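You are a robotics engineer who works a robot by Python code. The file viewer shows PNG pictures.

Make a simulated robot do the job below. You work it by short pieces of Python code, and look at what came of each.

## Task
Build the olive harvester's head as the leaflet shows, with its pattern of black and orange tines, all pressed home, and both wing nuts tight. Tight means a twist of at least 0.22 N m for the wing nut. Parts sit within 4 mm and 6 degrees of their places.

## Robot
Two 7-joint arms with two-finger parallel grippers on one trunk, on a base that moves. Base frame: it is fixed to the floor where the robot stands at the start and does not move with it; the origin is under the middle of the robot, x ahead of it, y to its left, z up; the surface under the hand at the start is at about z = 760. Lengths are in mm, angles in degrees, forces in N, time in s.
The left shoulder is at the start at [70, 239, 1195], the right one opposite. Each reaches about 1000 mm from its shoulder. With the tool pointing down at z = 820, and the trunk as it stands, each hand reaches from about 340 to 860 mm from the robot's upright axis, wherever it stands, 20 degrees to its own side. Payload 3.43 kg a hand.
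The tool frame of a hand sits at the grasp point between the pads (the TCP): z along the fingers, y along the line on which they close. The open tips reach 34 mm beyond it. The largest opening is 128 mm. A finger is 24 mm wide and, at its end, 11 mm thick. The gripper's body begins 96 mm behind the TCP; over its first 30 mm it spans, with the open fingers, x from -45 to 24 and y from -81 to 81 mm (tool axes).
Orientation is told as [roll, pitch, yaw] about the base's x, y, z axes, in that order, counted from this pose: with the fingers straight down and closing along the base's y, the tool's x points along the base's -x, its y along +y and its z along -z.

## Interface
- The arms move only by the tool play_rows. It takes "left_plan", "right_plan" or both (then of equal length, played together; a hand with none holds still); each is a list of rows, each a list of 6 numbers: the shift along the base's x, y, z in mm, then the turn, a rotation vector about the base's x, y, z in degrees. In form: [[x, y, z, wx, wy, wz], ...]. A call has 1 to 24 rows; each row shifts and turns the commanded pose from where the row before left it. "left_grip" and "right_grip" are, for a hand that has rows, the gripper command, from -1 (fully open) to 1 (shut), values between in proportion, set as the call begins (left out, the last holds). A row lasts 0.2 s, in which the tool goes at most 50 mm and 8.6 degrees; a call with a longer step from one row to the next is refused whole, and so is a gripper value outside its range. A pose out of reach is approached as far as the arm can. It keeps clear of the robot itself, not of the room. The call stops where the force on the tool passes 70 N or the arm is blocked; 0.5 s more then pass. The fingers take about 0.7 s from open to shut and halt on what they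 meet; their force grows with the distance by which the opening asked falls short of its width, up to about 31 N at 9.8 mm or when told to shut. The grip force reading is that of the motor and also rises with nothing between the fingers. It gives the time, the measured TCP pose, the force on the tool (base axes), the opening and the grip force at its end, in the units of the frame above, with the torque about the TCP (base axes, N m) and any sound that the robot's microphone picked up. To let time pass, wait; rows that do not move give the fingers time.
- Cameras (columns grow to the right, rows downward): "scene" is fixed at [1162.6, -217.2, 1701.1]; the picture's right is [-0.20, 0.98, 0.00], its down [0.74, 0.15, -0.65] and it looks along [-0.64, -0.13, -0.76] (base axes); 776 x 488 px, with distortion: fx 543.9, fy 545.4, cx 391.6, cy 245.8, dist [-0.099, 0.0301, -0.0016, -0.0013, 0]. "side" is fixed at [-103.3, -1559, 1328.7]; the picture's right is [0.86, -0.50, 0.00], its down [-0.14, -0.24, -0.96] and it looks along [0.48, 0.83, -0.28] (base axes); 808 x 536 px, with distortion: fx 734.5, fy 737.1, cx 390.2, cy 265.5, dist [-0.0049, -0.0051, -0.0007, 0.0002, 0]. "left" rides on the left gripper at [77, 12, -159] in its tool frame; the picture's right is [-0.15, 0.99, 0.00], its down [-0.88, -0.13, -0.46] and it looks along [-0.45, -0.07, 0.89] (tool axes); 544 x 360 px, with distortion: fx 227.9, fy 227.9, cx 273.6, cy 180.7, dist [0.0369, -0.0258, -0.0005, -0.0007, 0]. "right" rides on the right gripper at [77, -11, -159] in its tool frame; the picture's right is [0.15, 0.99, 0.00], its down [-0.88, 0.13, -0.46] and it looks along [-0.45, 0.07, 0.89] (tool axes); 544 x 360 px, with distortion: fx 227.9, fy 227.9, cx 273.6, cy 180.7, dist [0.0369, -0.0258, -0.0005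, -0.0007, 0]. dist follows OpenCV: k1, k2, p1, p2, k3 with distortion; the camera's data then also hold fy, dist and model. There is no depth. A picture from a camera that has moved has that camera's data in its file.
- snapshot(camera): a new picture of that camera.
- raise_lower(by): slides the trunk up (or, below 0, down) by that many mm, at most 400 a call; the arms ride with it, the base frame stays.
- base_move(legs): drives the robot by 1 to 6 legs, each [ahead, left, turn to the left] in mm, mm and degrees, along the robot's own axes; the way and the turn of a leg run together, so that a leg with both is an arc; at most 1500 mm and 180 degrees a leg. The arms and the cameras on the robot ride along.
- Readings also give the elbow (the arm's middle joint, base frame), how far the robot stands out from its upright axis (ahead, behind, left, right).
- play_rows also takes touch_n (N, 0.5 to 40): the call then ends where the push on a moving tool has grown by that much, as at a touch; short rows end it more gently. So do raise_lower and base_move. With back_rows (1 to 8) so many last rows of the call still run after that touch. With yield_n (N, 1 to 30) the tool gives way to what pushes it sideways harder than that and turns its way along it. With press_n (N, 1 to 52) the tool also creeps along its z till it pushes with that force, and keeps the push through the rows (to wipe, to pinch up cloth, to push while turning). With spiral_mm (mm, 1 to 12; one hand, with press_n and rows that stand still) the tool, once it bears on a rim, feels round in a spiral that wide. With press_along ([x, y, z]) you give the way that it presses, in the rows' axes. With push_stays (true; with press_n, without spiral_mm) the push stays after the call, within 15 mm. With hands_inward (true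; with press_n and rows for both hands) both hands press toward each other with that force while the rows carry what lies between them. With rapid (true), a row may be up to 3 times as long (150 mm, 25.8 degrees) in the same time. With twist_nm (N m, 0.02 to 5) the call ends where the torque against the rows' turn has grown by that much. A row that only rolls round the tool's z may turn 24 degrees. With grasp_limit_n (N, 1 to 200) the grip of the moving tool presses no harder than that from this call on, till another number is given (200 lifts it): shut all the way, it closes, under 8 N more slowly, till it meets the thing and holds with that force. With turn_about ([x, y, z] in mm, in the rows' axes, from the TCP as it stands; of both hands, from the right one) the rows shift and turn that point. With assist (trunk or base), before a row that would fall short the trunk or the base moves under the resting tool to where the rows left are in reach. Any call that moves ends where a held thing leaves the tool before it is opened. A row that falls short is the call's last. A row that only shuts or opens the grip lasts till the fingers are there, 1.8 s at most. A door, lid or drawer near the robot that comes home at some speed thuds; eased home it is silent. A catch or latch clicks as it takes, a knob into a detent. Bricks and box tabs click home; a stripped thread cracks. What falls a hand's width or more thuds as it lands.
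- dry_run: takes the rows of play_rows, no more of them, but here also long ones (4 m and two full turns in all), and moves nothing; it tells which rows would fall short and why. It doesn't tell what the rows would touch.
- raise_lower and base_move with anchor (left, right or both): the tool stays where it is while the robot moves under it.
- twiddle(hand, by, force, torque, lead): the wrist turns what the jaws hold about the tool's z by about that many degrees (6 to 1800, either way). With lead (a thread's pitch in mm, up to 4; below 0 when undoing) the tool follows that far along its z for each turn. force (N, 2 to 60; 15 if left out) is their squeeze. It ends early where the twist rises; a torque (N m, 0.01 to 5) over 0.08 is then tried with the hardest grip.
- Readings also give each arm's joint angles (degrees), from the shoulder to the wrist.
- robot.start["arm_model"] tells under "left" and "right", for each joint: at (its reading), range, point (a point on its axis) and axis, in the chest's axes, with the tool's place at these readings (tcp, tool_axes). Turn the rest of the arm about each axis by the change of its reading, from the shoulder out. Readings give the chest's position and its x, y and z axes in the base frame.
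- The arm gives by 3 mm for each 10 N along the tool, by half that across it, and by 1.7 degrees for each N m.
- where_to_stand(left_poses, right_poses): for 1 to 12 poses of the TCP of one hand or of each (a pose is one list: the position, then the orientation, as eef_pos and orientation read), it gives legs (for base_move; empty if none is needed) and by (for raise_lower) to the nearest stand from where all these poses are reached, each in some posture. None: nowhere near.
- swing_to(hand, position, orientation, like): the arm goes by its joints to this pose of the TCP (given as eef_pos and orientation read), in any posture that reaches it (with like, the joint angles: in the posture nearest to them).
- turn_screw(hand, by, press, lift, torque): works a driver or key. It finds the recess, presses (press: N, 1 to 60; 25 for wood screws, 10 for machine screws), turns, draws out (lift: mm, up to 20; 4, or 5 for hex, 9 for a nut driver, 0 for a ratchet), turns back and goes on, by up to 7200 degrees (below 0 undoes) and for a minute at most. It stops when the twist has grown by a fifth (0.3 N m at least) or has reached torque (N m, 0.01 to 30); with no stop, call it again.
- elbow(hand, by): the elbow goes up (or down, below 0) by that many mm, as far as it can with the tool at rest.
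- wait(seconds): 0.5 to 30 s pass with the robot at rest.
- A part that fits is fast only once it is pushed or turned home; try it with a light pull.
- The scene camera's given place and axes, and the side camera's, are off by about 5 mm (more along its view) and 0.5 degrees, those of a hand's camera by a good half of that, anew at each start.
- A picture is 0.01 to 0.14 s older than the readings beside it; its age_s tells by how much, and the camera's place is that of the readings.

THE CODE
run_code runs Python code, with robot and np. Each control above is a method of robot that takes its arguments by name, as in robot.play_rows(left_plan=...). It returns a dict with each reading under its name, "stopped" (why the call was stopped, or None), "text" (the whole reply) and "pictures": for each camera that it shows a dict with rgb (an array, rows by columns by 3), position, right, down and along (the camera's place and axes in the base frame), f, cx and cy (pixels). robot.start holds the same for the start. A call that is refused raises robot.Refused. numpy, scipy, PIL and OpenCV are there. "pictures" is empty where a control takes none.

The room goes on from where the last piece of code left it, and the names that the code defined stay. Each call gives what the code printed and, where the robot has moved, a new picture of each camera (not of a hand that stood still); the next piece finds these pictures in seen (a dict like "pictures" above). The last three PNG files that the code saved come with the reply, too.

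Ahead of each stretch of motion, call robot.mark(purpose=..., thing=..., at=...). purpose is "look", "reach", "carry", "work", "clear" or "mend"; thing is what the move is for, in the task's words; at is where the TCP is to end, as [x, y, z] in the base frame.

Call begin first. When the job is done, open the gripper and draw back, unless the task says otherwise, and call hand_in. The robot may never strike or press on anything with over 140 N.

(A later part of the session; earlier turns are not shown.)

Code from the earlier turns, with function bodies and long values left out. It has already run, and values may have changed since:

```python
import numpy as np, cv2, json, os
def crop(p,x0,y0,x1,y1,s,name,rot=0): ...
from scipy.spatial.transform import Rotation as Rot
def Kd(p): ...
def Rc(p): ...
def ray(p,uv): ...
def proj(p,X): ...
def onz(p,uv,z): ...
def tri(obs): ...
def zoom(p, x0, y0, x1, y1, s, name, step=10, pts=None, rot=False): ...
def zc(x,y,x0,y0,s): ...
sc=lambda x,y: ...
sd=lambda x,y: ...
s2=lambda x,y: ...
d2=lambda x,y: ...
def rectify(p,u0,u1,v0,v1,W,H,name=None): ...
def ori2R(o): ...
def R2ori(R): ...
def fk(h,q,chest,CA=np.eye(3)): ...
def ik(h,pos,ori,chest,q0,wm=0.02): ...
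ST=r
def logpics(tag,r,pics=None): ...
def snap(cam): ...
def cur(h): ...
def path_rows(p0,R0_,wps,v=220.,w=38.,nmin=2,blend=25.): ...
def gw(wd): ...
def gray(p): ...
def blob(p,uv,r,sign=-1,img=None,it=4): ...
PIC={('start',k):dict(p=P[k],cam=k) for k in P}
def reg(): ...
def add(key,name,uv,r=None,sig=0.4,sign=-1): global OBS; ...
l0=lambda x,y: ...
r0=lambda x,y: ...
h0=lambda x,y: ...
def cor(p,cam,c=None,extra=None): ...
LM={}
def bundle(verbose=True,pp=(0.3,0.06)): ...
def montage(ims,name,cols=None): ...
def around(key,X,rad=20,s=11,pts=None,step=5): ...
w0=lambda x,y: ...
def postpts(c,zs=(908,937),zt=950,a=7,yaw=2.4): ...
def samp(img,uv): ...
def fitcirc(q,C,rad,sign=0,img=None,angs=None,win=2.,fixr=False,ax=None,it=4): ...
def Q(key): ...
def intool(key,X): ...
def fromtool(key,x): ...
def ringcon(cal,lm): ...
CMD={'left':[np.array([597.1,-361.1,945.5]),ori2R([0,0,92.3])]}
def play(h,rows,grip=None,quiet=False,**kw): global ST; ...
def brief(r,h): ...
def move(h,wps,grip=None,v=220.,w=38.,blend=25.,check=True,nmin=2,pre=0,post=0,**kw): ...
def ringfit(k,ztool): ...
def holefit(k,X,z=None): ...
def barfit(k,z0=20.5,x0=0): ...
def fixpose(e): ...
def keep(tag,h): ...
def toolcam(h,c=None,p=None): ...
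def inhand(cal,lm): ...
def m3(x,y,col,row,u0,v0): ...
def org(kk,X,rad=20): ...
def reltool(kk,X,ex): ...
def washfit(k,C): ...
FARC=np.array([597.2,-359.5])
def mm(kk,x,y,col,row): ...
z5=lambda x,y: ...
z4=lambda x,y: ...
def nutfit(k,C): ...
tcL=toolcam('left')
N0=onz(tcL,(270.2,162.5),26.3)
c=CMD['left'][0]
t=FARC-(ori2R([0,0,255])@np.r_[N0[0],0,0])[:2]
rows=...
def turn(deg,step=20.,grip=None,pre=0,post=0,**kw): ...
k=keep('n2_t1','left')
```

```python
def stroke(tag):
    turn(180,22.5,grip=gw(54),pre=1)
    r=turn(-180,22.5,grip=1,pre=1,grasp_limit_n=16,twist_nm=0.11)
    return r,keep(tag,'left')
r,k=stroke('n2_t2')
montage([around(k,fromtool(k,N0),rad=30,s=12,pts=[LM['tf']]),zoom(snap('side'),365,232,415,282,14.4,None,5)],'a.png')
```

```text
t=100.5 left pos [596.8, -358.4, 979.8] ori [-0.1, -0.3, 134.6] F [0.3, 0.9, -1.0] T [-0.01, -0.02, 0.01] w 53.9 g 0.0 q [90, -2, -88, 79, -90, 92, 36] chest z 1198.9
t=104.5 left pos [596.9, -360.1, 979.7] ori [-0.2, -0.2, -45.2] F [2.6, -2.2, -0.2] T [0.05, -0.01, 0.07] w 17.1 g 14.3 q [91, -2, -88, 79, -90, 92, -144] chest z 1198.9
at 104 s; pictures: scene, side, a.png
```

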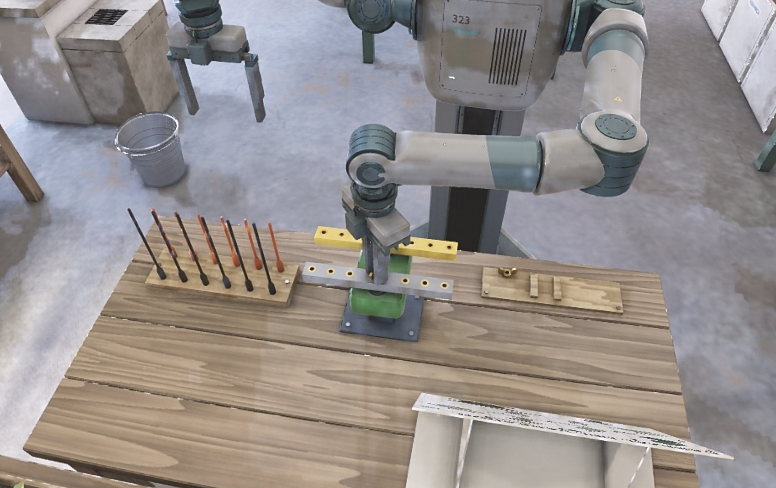

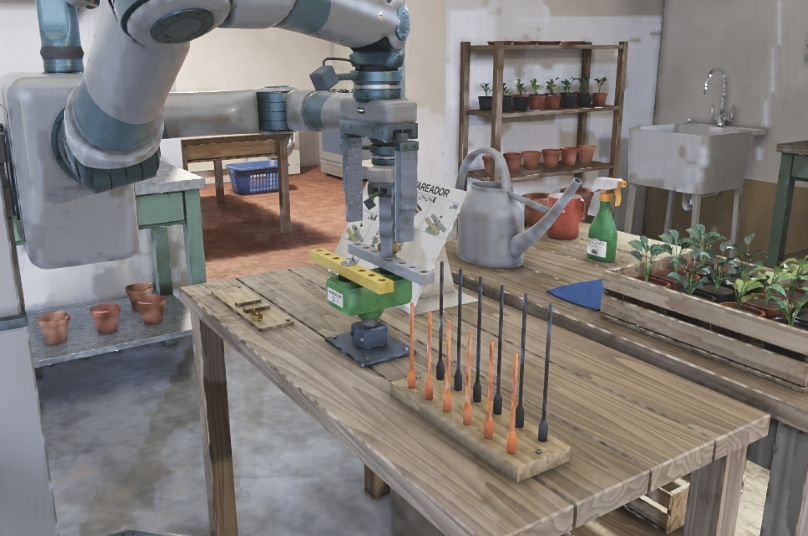

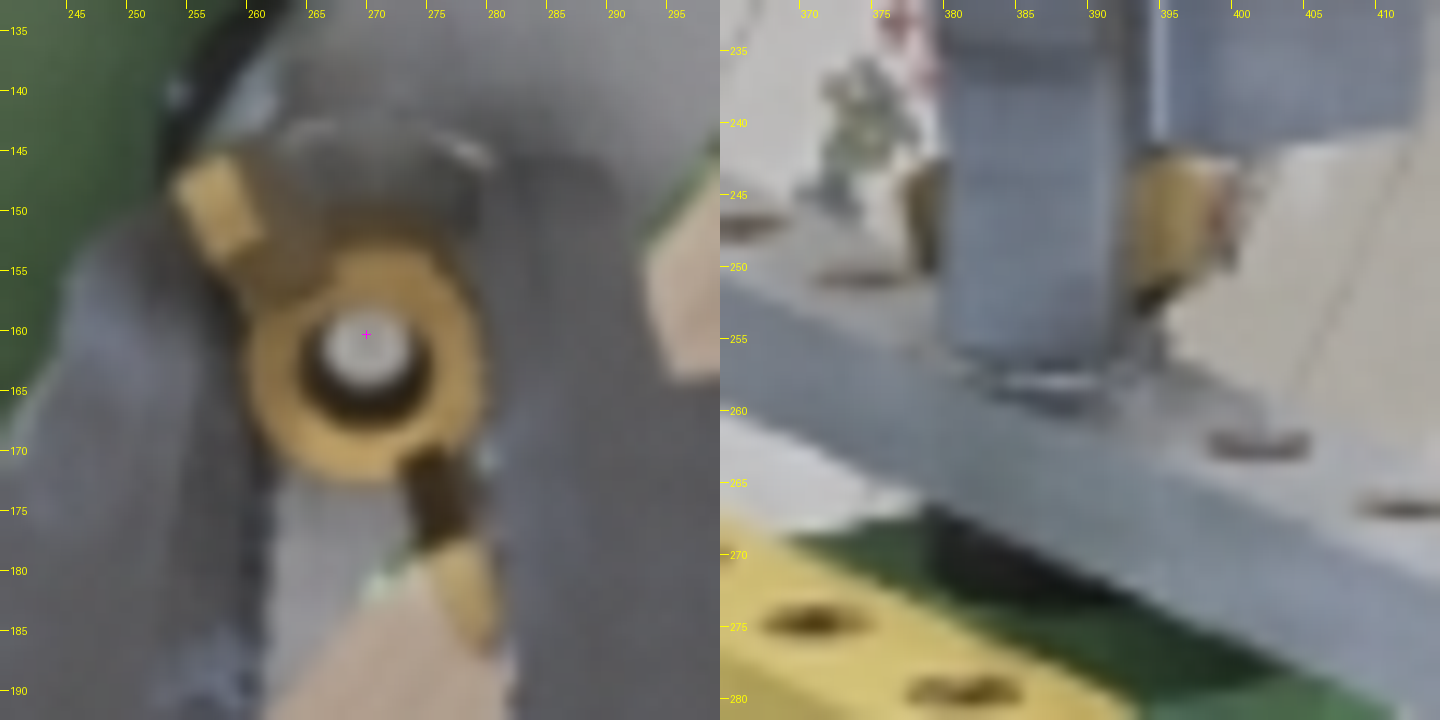

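```python
def wingang(k,ztop=None):
    """angle of the wings against the tool's x, counter-clockwise from above positive"""
    q=Q(k); rgb=q['rgb'].astype(float); br=(rgb[...,0]-rgb[...,2])/(rgb[...,0]+20)
    th=np.arange(-90,90,1.); best=[]
    for t in th:
        c,s=np.cos(np.radians(t)),-np.sin(np.radians(t))
        pts=[fromtool(k,[sg*r_*c-o*s,sg*r_*s+o*c,17.5]) for sg in(1,-1) for r_ in(13,15,17,19) for o in(-1.5,0,1.5)]
        best.append(samp(br,proj(q,np.array(pts))).mean())
    best=np.array(best); w=np.maximum(best-0.9*best.max()-0.1*best.min(),0); return float((w*th).sum()/w.sum())
for t in['n2_touch','n2_t1','n2_t2']: print(t,wingang((t,'left')))
def stroke(tag,lag=0,tw=0.11):
    turn(180+lag,22.5,grip=gw(54),pre=1)
    play('left',[[0]*6],grip=1,grasp_limit_n=200,quiet=True)
    r=turn(-180-lag,22.5,twist_nm=tw)
    k=keep(tag,'left'); print('wing',wingang(k)); return r,k
r,k=stroke('n2_t3',round(wingang(('n2_t2','left'))))
montage([around(k,fromtool(k,N0),rad=30,s=12,pts=[LM['tf']]),zoom(snap('side'),365,232,415,282,14.4,None,5)],'a.png')
```

```text
n2_touch 2.0585980256771665
n2_t1 3.7523355746533733
n2_t2 19.298660040188448
t=107.3 left pos [596.1, -357.9, 978.3] ori [-0.1, -0.1, 153.8] F [0.4, -0.6, 0.8] T [-0.03, -0.01, 0.04] w 54.4 g 0.1 q [90, -2, -87, 79, -91, 93, 55] chest z 1202.4
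t=110.5 left pos [596.0, -357.9, 978.3] ori [0.0, 0.1, -44.9] F [-1.6, 0.4, 0.3] T [-0.05, 0.03, -0.01] w 17.8 g 31.3 q [90, -2, -88, 79, -90, 92, -144] chest z 1202.4
wing 3.8078200261980415
at 110 s; pictures: scene, side, a.png
```

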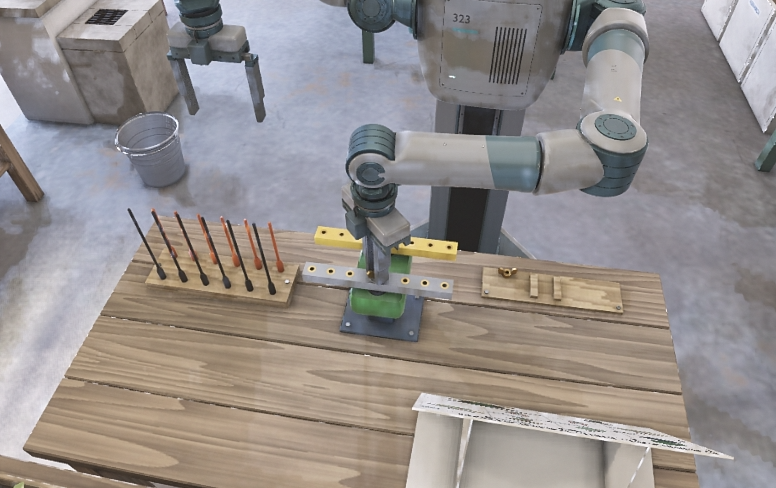

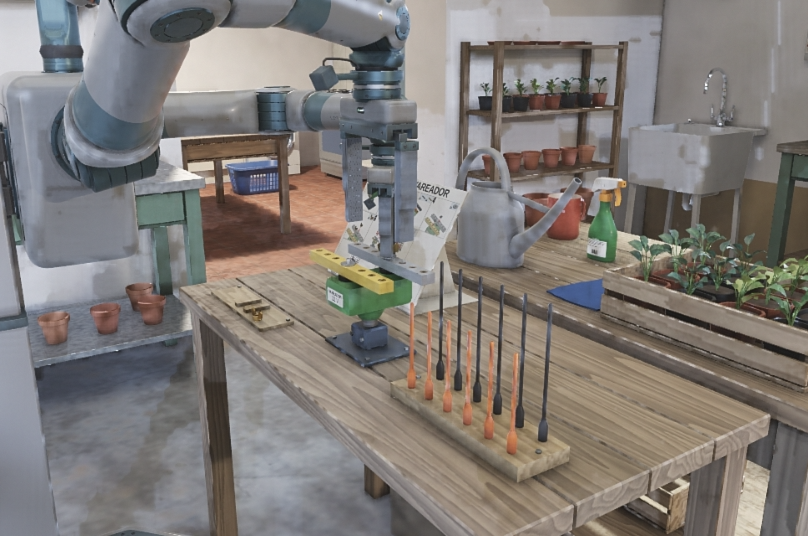

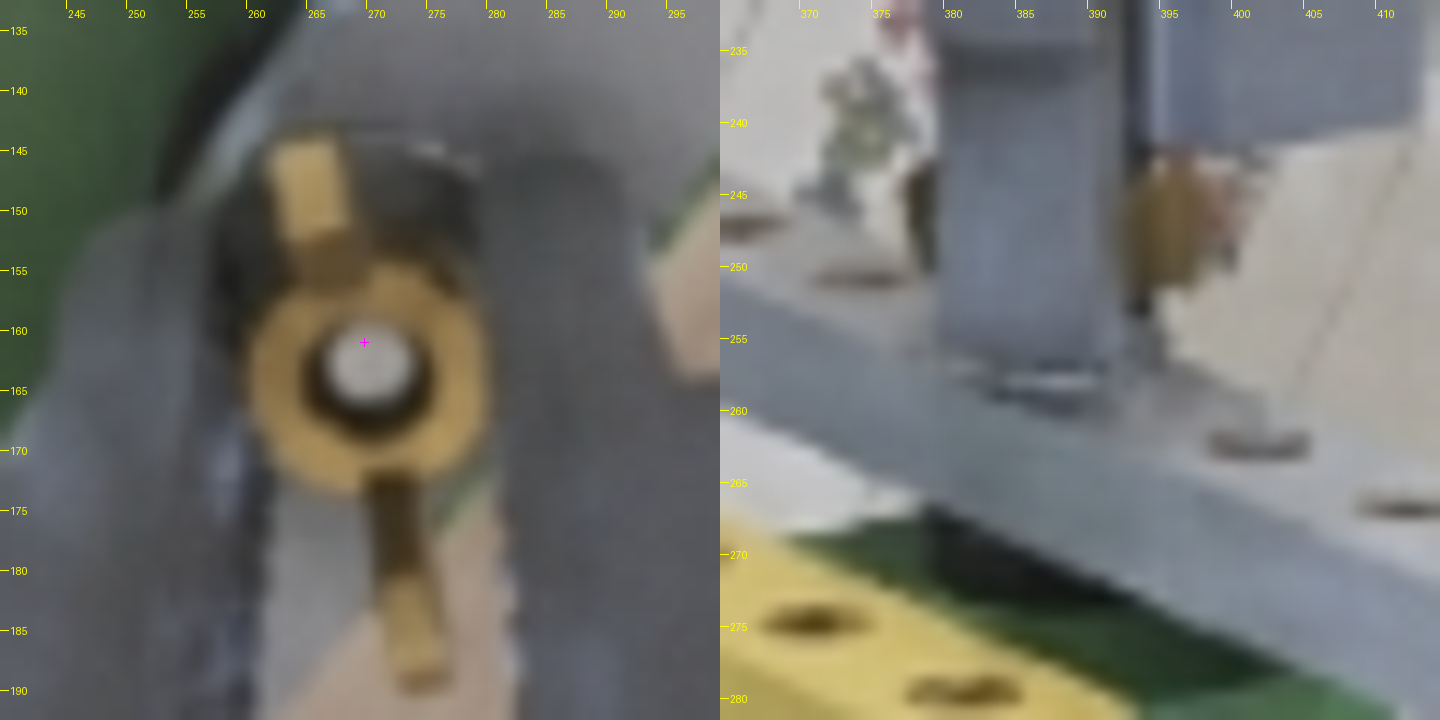

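```python
def stroke(tag,lag=0,tw=0.11,step=15,amt=None):
    turn(180+lag,22.5,grip=gw(54),pre=1)
    play('left',[[0]*6],grip=1,quiet=True)
    r=turn(-(180+lag) if amt is None else -amt,step,twist_nm=tw)
    k=keep(tag,'left'); print('wing',wingang(k)); return r,k
r,k=stroke('n2_t4',0,0.11,13)
montage([around(k,fromtool(k,N0),rad=30,s=12,pts=[LM['tf']]),zoom(snap('side'),365,232,415,282,14.4,None,5)],'a.png')
```

```text
t=113.2 left pos [597.5, -359.3, 980.6] ori [-0.3, -0.2, 134.8] F [0.1, -0.1, 0.1] T [0.01, 0.01, -0.01] w 53.6 g 0.1 q [90, -2, -88, 79, -90, 92, 36] chest z 1198.7
t=117.3 left pos [594.0, -356.5, 979.3] ori [-0.3, 0.3, -44.9] F [-3.0, -0.6, -0.8] T [0.13, 0.04, 0.07] w 17.9 g 31.3 q [90, -2, -88, 79, -90, 92, -144] chest z 1198.8
wing 5.045085288909535
at 117 s; pictures: scene, side, a.png
```

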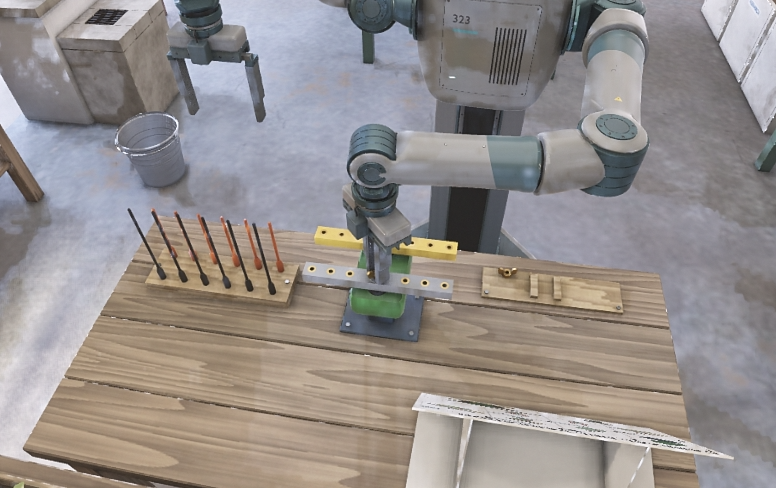

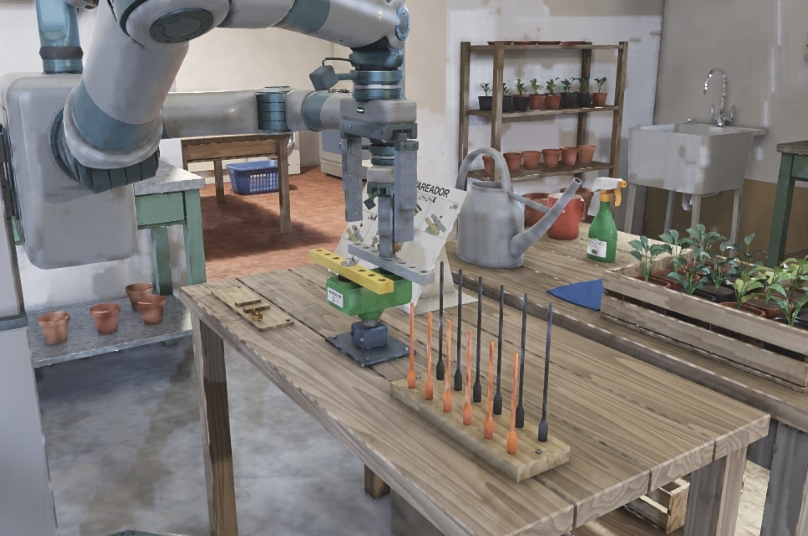

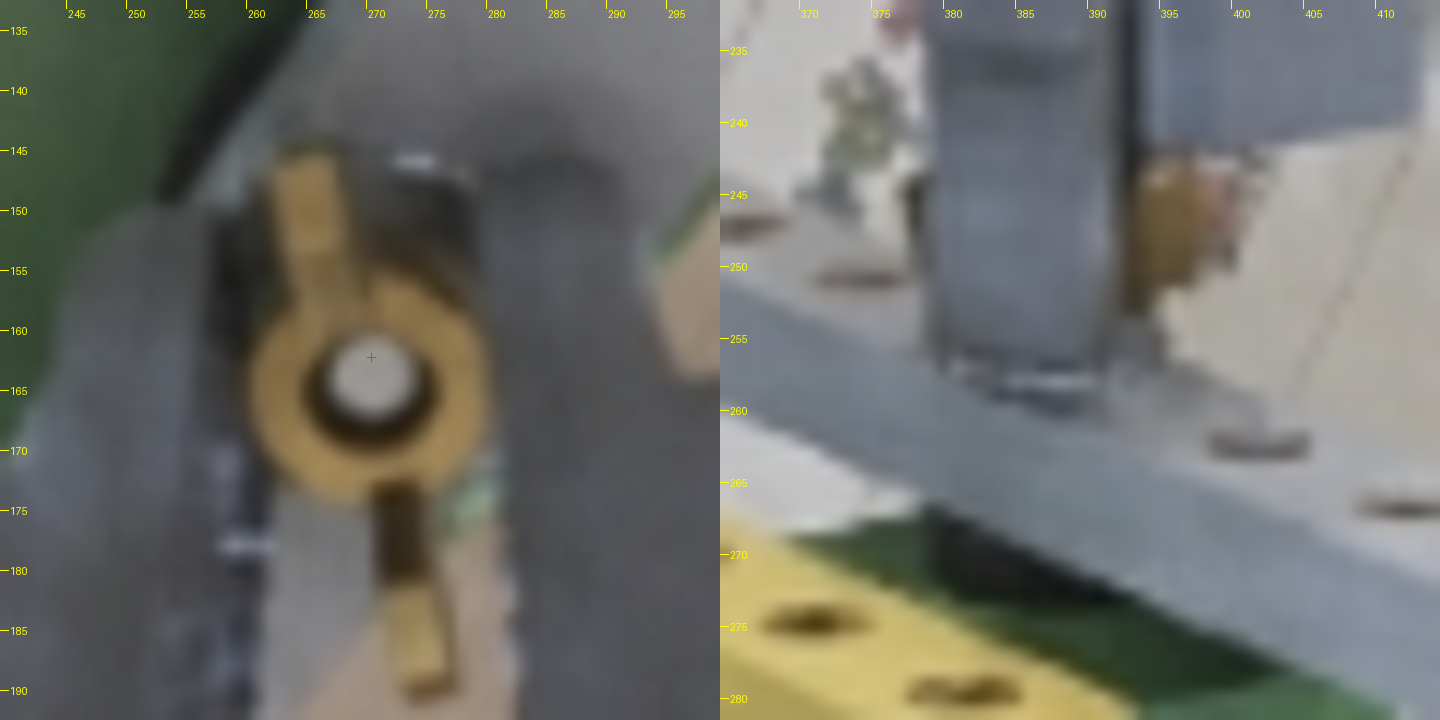

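```python
def studtool(k):
    q=Q(k); z=PIC[k]['pos'][2]-950
    rgb=q['rgb'].astype(float); img=rgb[...,2]
    uv=blob(q,proj(q,LM['tf'] if PIC[k]['pos'][0]>550 else LM['tn']),5.5,1,img=img,it=6)
    return onz(tcL,uv,z),uv
for t in['n2_touch','n2_t1','n2_t2','n2_t3','n2_t4']: print(t,studtool((t,'left')))
def stroke(tag,k,lag=0,tw=0.11,step=15,amt=None,dz=0):
    s,_=studtool(k); F=np.array(ST['left_contact_force'])
    d=ori2R(PIC[k]['ori'])@np.r_[s[:2],0]+np.r_[F[:2]*0.15,0]; d[2]=dz
    n=int(np.ceil((180+lag)/22.5)); rows=[[0.]*6]+([[*d,0,0,0]] if np.linalg.norm(d)>0.7 else [])+[[0,0,0,0,0,(180+lag)/n]]*n
    play('left',rows,grip=gw(54))
    k2=keep(tag+'o','left'); s2,_=studtool(k2); print('  open: stud in tool',s2,'wing',wingang(k2))
    if np.linalg.norm(s2[:2])>4: raise ValueError('off centre')
    play('left',[[0]*6],grip=1,quiet=True)
    r=turn(-(180+lag) if amt is None else -amt,step,twist_nm=tw)
    k=keep(tag,'left'); print('  wing',wingang(k),'stud',studtool(k)[0]); return r,k
r,k=stroke('n2_t5',k,2,0.11,13)
montage([around(k,fromtool(k,N0),rad=30,s=12,pts=[LM['tf']]),zoom(snap('side'),365,232,415,282,14.4,None,5)],'a.png')
```

```text
n2_touch (array([-0.24, -0.07, 32.34]), array([270.26, 160.67]))
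n2_t1 (array([-0.22, -0.13, 32.02]), array([270.19, 160.8 ]))
n2_t2 (array([-0.04, -0.14, 30.52]), array([270.14, 161.25]))
n2_t3 (array([-1.04, -0.11, 29.67]), array([270.34, 162.61]))
n2_t4 (array([-2.45, -0.11, 30.37]), array([270.57, 163.73]))
t=120.4 left pos [597.5, -359.8, 979.3] ori [-0.3, -0.3, 136.6] F [-0.2, 0.5, 0.0] T [0.02, -0.03, 0.02] w 54.1 g 0.0 q [91, -2, -88, 78, -90, 92, 37] chest z 1198.3
    cmd [ 598.28 -361.66  981.9 ] [  0.   0. 137.]  read-cmd [-0.78  1.86 -2.6 ]
  open: stud in tool [-3.6  -0.4  30.24] wing 3.6009123950584305
t=125.2 left pos [596.8, -358.4, 978.7] ori [0.0, 0.6, -45.1] F [-6.4, 5.1, 0.5] T [0.2, 0.22, 0.0] w 16.6 g 31.4 q [91, -2, -88, 78, -90, 92, -145] chest z 1197.6
  wing 19.98795574318415 stud [-0.75 -0.12 29.97]
at 125 s; pictures: scene, side, a.png
```

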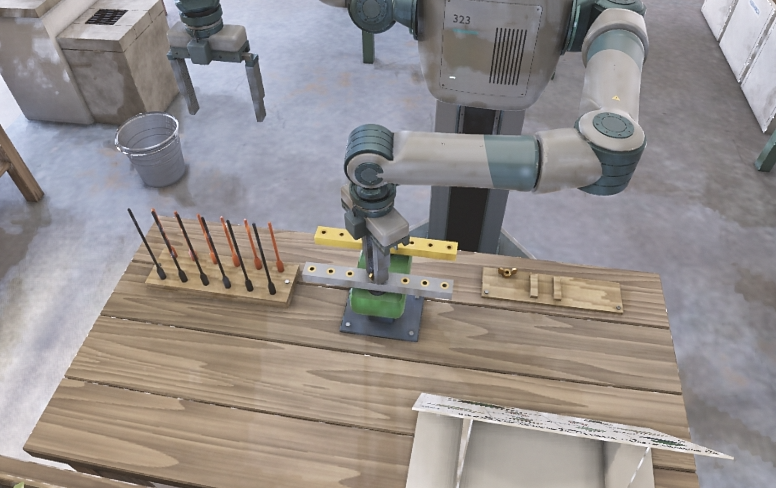

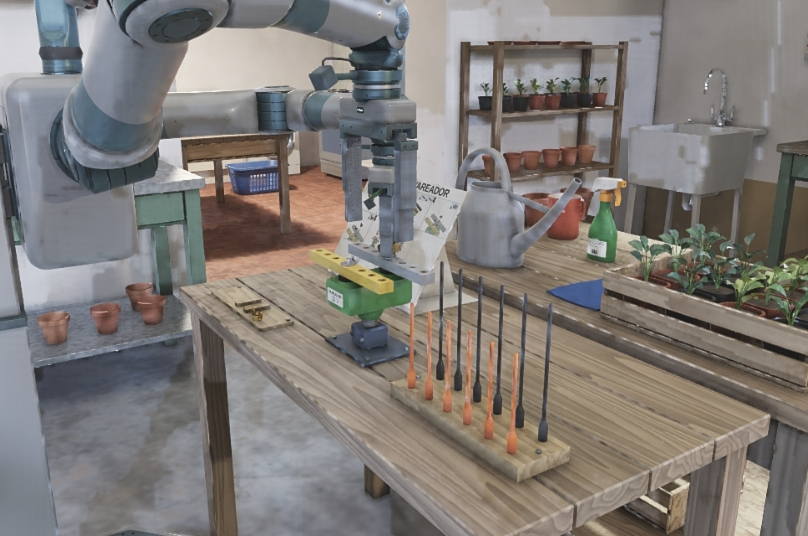

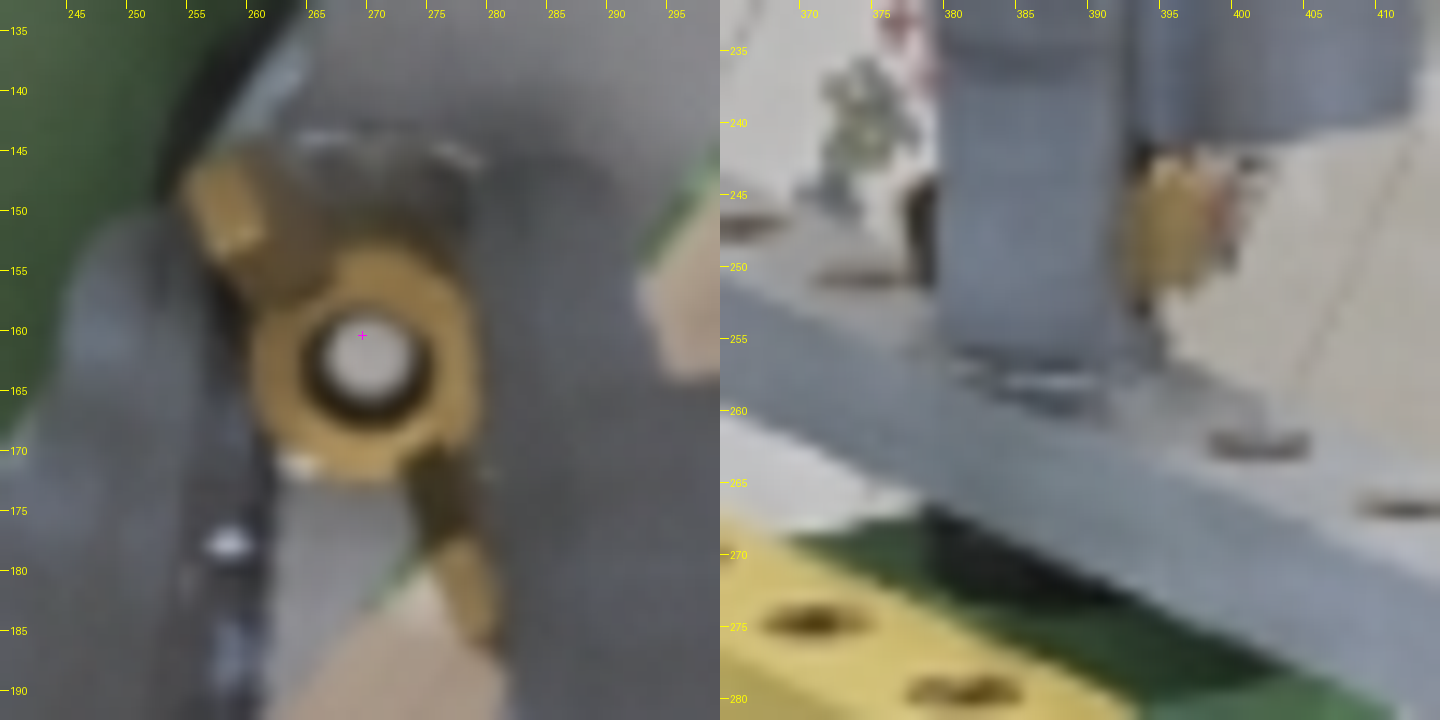

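```python
def stroke(tag,d,back=180,tw=0.11,step=15,amt=180):
    n=int(np.ceil(back/22.5)); rows=[[0.]*6]+([[*d,0,0,0]] if np.linalg.norm(d)>0.7 else [])+[[0,0,0,0,0,back/n]]*n
    play('left',rows,grip=gw(54))
    k2=keep(tag+'o','left'); s2,_=studtool(k2); print('  open: stud in tool',s2,'wing',wingang(k2))
    if np.linalg.norm(s2[:2])>5: raise ValueError('off centre')
    e=ori2R(PIC[k2]['ori'])@np.r_[s2[:2],0]; e[2]=0
    play('left',([[*e,0,0,0]] if np.linalg.norm(e)>0.9 else [])+[[0]*6]*(3 if np.linalg.norm(e)>0.9 else 1),grip=1,quiet=True)
    print('  closed at',ST['left_gripper_width'],ST['left_contact_force'],ST['left_torque'])
    r=turn(-amt,step,twist_nm=tw)
    k=keep(tag,'left'); print('  wing',wingang(k),'stud',studtool(k)[0]); return r,k
r,k=stroke('n2_t6',np.array([-2.0,2.3,0]),180,0.11,13)
montage([around(k,fromtool(k,N0),rad=30,s=12,pts=[LM['tf']]),zoom(snap('side'),365,232,415,282,14.4,None,5)],'a.png')
```

```text
t=128.9 left pos [595.3, -358.1, 980.5] ori [-0.2, -0.4, 134.9] F [-0.3, 0.1, -0.1] T [0.02, 0.01, -0.04] w 53.5 g 0.1 q [91, -2, -89, 79, -89, 92, 36] chest z 1198.2
    cmd [ 596.28 -359.36  981.9 ] [  0.   0. 135.]  read-cmd [-0.98  1.26 -1.4 ]
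  open: stud in tool [-1.27  0.01 30.54] wing 20.915174268069283
  closed at 16.9 [1.5, -2.0, 0.3] [-0.01, 0.0, -0.02]
t=133.3 left pos [595.7, -358.3, 978.2] ori [-0.4, -0.3, -44.8] F [3.7, -6.3, 0.7] T [-0.07, -0.05, 0.0] w 16.9 g 30.8 q [91, -1, -88, 80, -90, 91, -144] chest z 1199.4
  wing 19.843735226059728 stud [-1.16 -0.08 29.62]
at 133 s; pictures: scene, side, a.png
```

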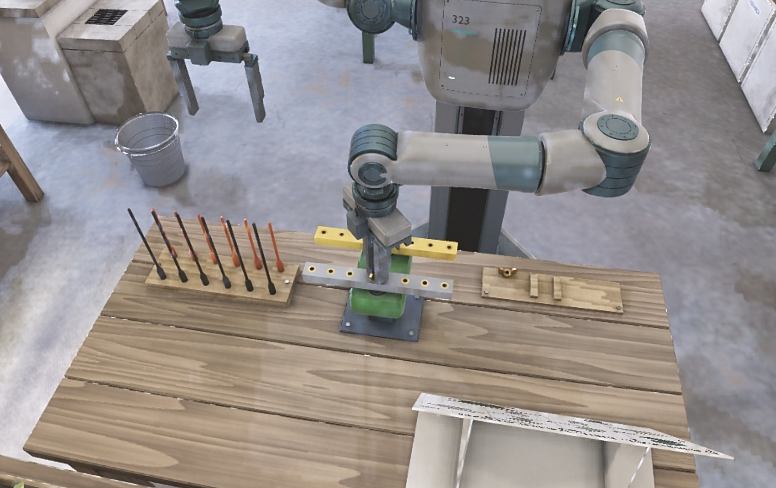

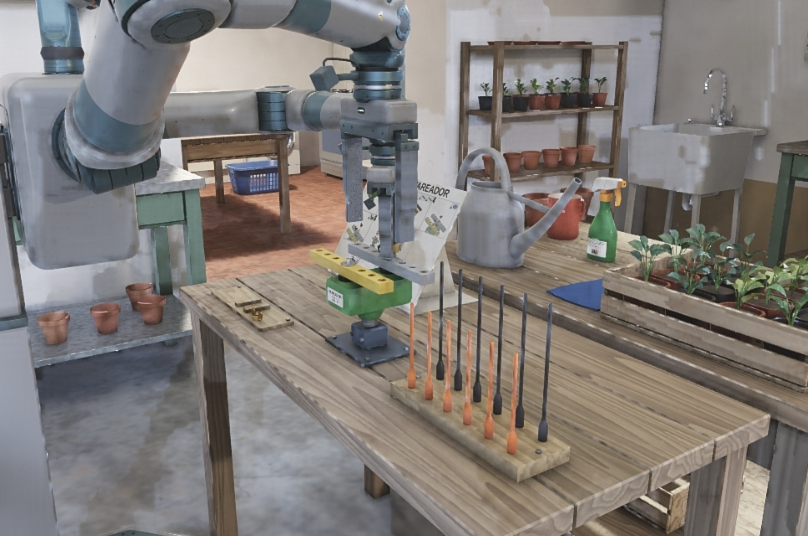

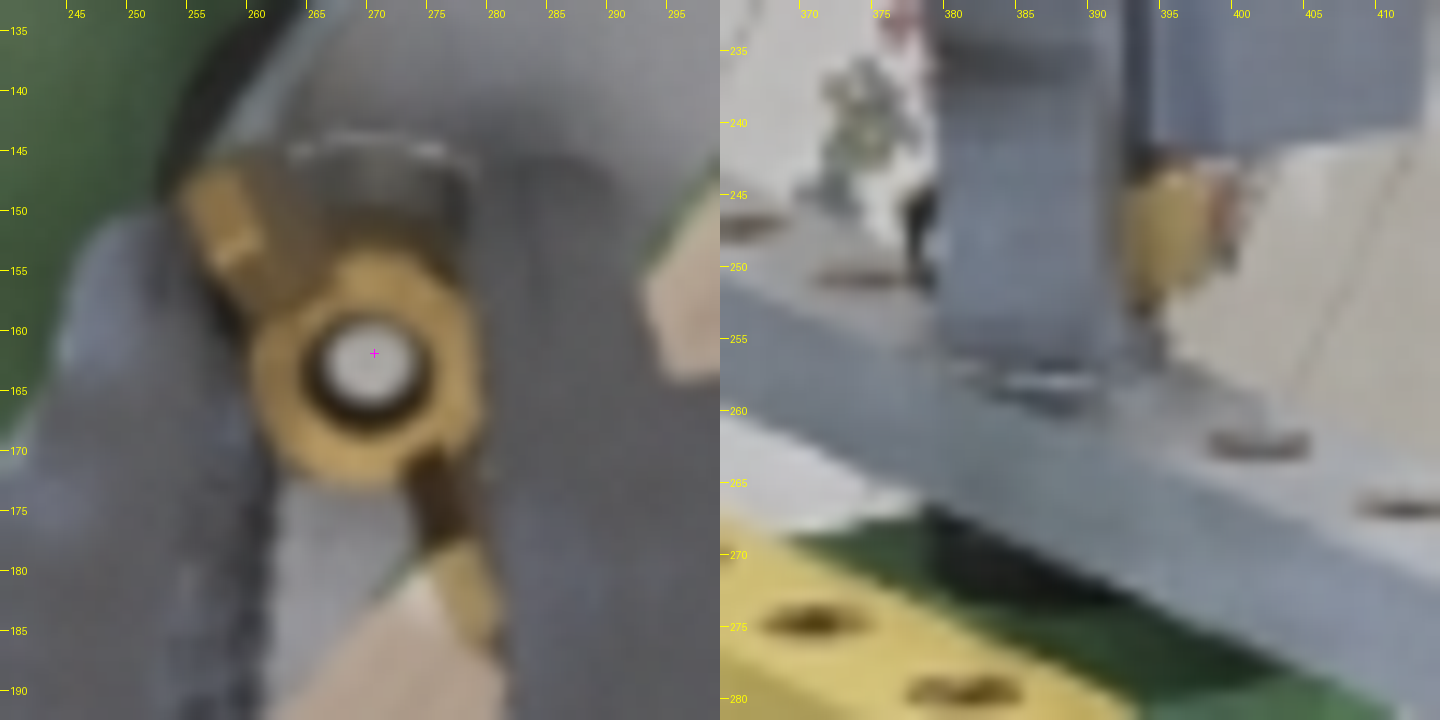

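```python
def stroke(tag,d=None,back=180,tw=0.11,step=15,amt=180):
    n=int(np.ceil(back/22.5)); rows=[[0.]*6]+([[*d,0,0,0]] if d is not None else [])+[[0,0,0,0,0,back/n]]*n
    play('left',rows,grip=gw(54))
    k2=keep(tag+'o','left'); s2,_=studtool(k2); print('  open: stud in tool',s2,'wing',wingang(k2))
    if np.linalg.norm(s2[:2])>4: raise ValueError('off centre')
    play('left',[[0]*6],grip=1,quiet=True)
    print('  closed at',ST['left_gripper_width'],ST['left_contact_force'],ST['left_torque'])
    r=turn(-amt,step,twist_nm=tw)
    k=keep(tag,'left'); print('  wing',wingang(k),'stud',studtool(k)[0]); return r,k
r,k=stroke('n2_t7',np.array([0.7,-0.9,0]),180,0.11,13)
montage([around(k,fromtool(k,N0),rad=30,s=12,pts=[LM['tf']]),zoom(snap('side'),365,232,415,282,14.4,None,5)],'a.png')
```

```text
t=137.0 left pos [595.4, -358.6, 980.6] ori [-0.2, -0.4, 135.0] F [-0.2, 0.3, 0.3] T [0.01, 0.01, -0.01] w 54.0 g 0.1 q [92, -2, -89, 79, -89, 91, 36] chest z 1198.7
    cmd [ 596.08 -359.36  981.9 ] [  0.   0. 135.]  read-cmd [-0.68  0.76 -1.3 ]
  open: stud in tool [-1.56 -0.73 30.64] wing 22.126377047358204
  closed at 16.7 [-0.1, 1.2, -0.3] [0.08, -0.01, -0.02]
t=141.0 left pos [595.5, -357.9, 978.1] ori [-0.1, -0.1, -45.2] F [1.9, 1.3, -0.6] T [0.03, -0.02, 0.08] w 16.9 g 31.4 q [91, -2, -89, 80, -89, 91, -144] chest z 1198.7
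  wing 20.05962032126069 stud [-0.95 -0.06 29.34]
at 141 s; pictures: scene, side, a.png
```

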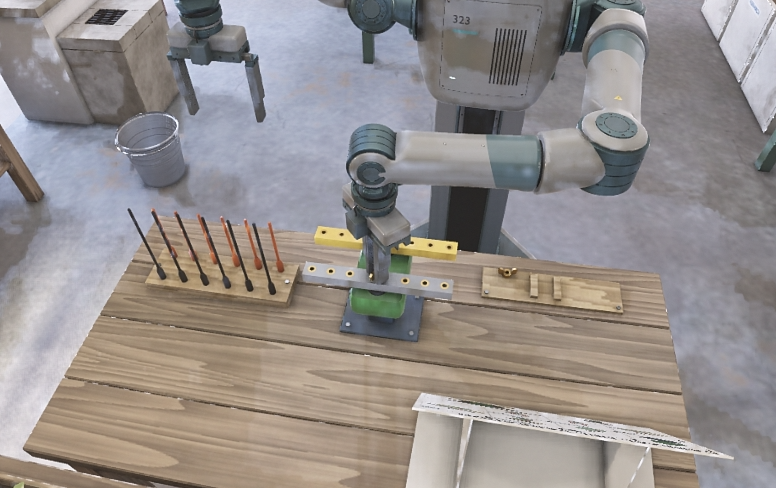

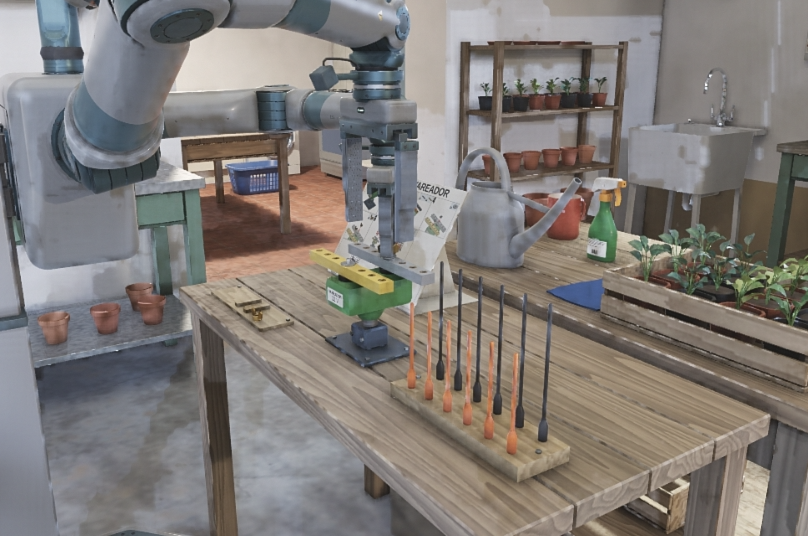

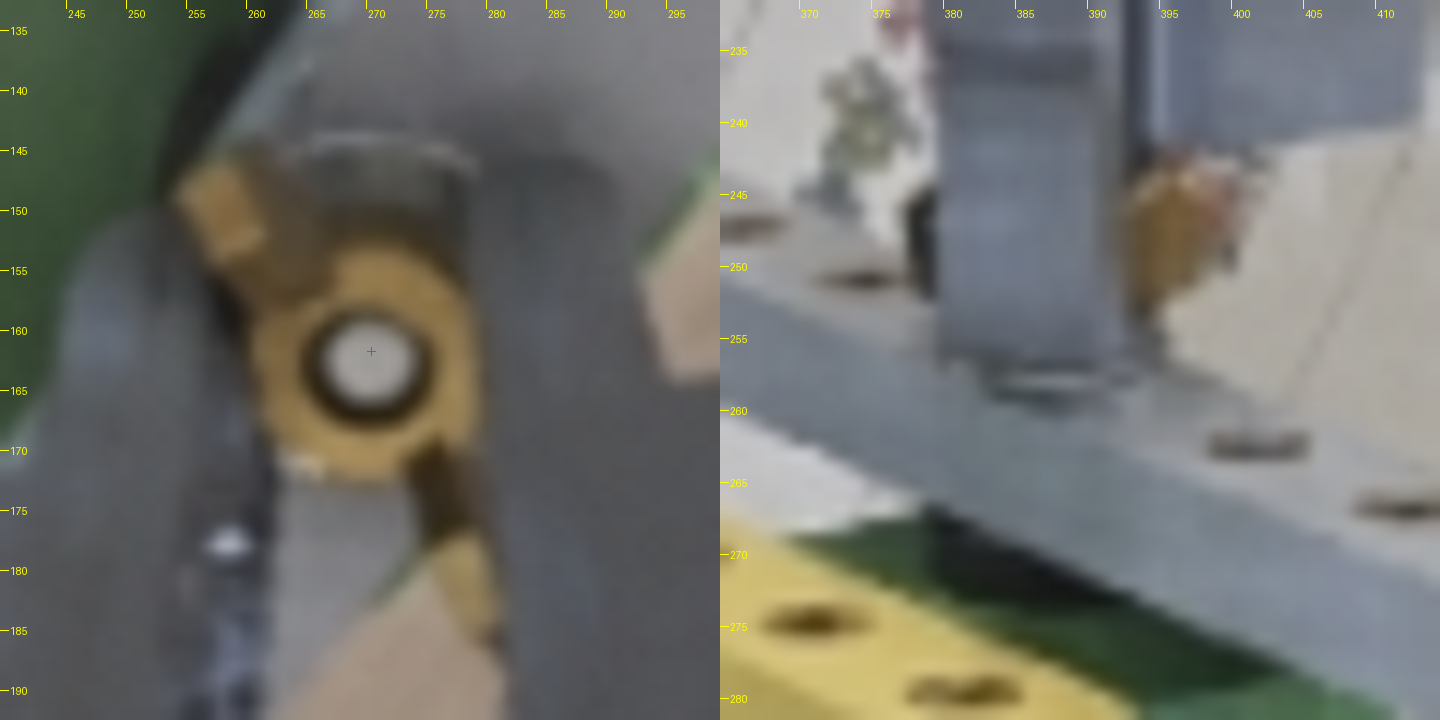

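```python
r,k=stroke('n2_t8',None,180,0.12,8)
montage([around(k,fromtool(k,N0),rad=30,s=12,pts=[LM['tf']]),zoom(snap('side'),365,232,415,282,14.4,None,5)],'a.png')
```

```text
t=143.7 left pos [595.6, -358.2, 980.9] ori [0.0, -0.2, 134.8] F [0.3, 0.1, -0.2] T [0.03, 0.0, 0.01] w 53.8 g 0.1 q [92, -2, -90, 79, -88, 90, 36] chest z 1198.7
    cmd [ 596.08 -359.36  981.9 ] [  0.   0. 135.]  read-cmd [-0.48  1.16 -1.  ]
  open: stud in tool [-1.44 -0.7  30.68] wing 22.653254975055983
  closed at 16.7 [2.0, 0.0, 0.2] [-0.09, -0.06, 0.0]
t=149.6 left pos [596.0, -357.8, 980.7] ori [0.0, -0.2, 65.1] F [0.9, -0.1, 0.3] T [-0.06, -0.01, -0.09] w 16.7 g 30.9 q [92, -2, -89, 80, -89, 91, -34] chest z 1198.7 STOPPED: stopped in row 10 (left hand): the torque grew by the amount asked; the commanded pose is now the measured one
  wing 20.289403648349133 stud [-1.45 -0.08 30.57]
at 150 s; pictures: scene, left, side, a.png
```

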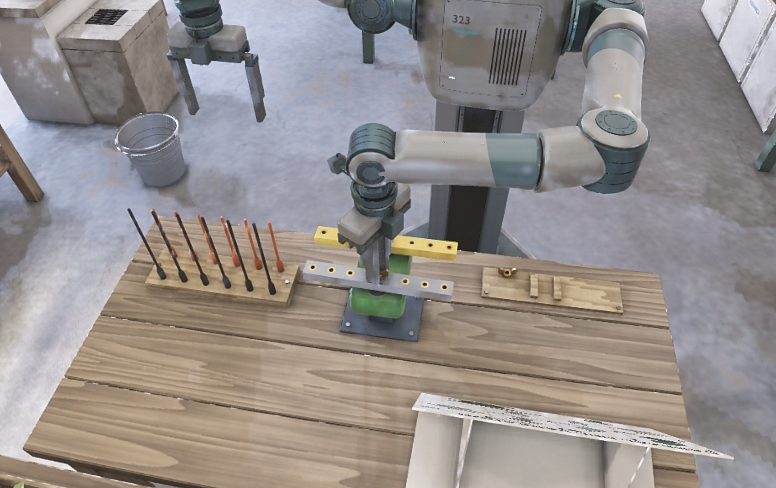

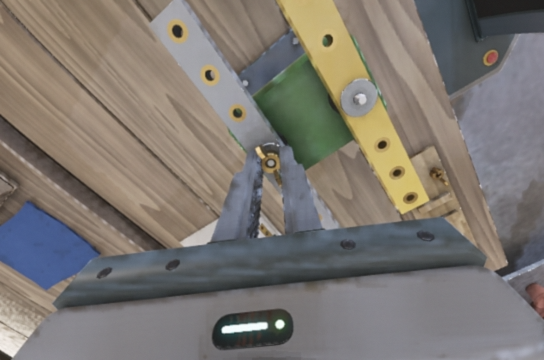

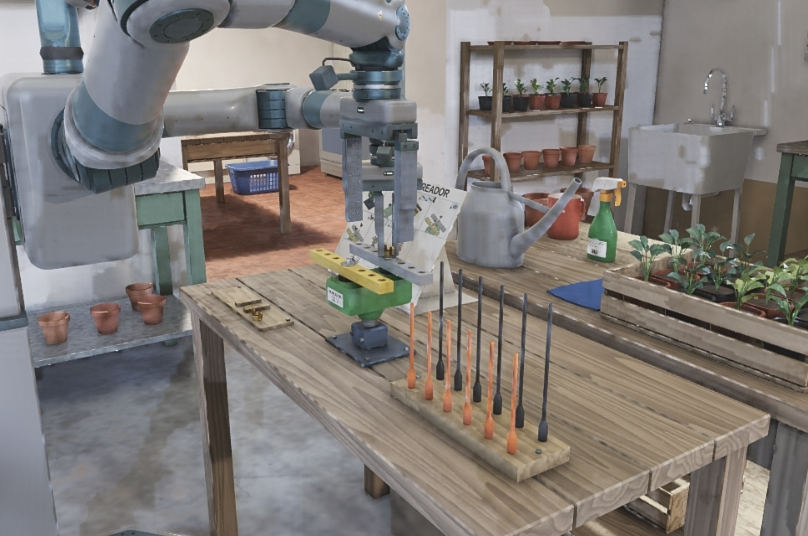

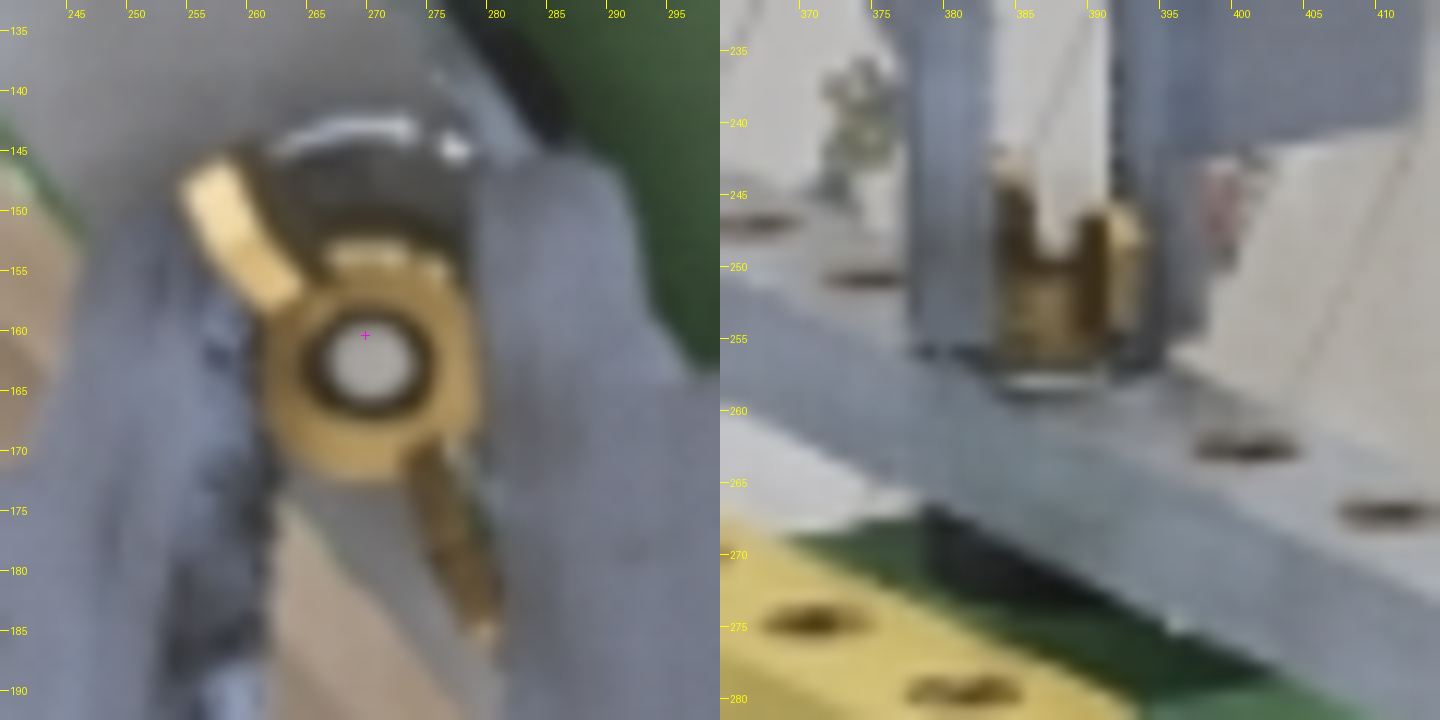

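```python
def tight(deg,step=1.5,tw=0.45):
    y0=ST['left_orientation'][2]
    r=turn(-deg,step,twist_nm=tw); return r
r=tight(6)
```

```text
t=150.8 left pos [596.0, -357.8, 980.7] ori [-0.1, -0.2, 60.0] F [1.7, -1.5, 0.1] T [-0.04, -0.03, 0.15] w 16.7 g 30.5 q [92, -2, -89, 80, -89, 91, -39] chest z 1198.7
at 151 s; pictures: scene, left, side
```

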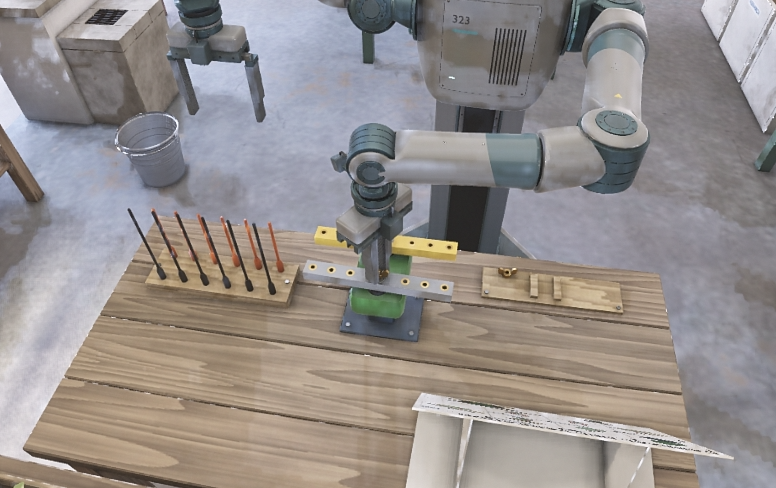

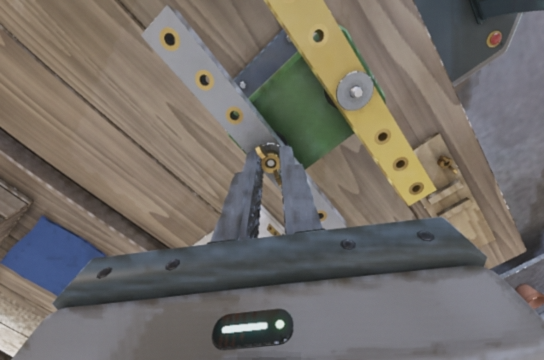

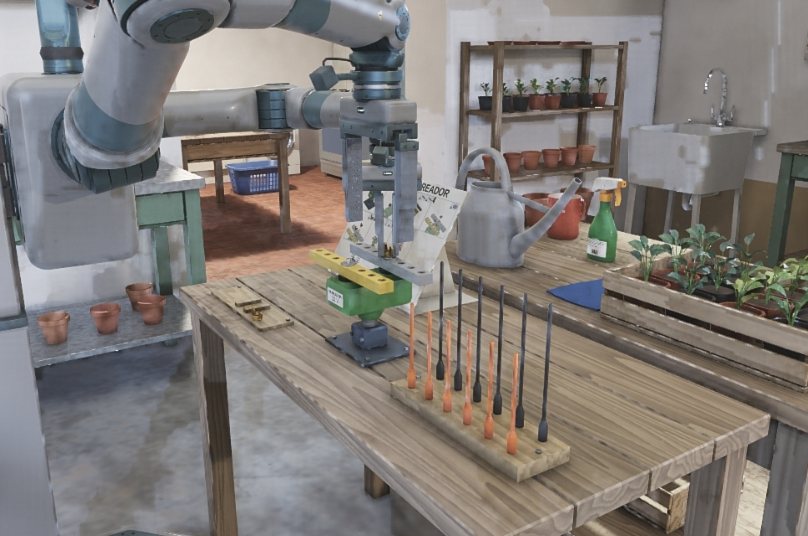

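```python
r=tight(48,2,0.18)
k=keep('n2_tight','left'); print(wingang(k))
montage([around(k,fromtool(k,N0),rad=30,s=12),zoom(snap('scene'),295,215,465,315,4.5,None,10)],'a.png')
```

```text
t=156.1 left pos [596.1, -357.8, 980.6] ori [0.0, 0.0, 12.2] F [2.2, 0.0, -0.5] T [-0.04, -0.02, 0.2] w 17.1 g 30.8 q [91, -2, -89, 80, -89, 91, -87] chest z 1198.7
19.111103061050255
at 156 s; pictures: scene, left, side, a.png
```

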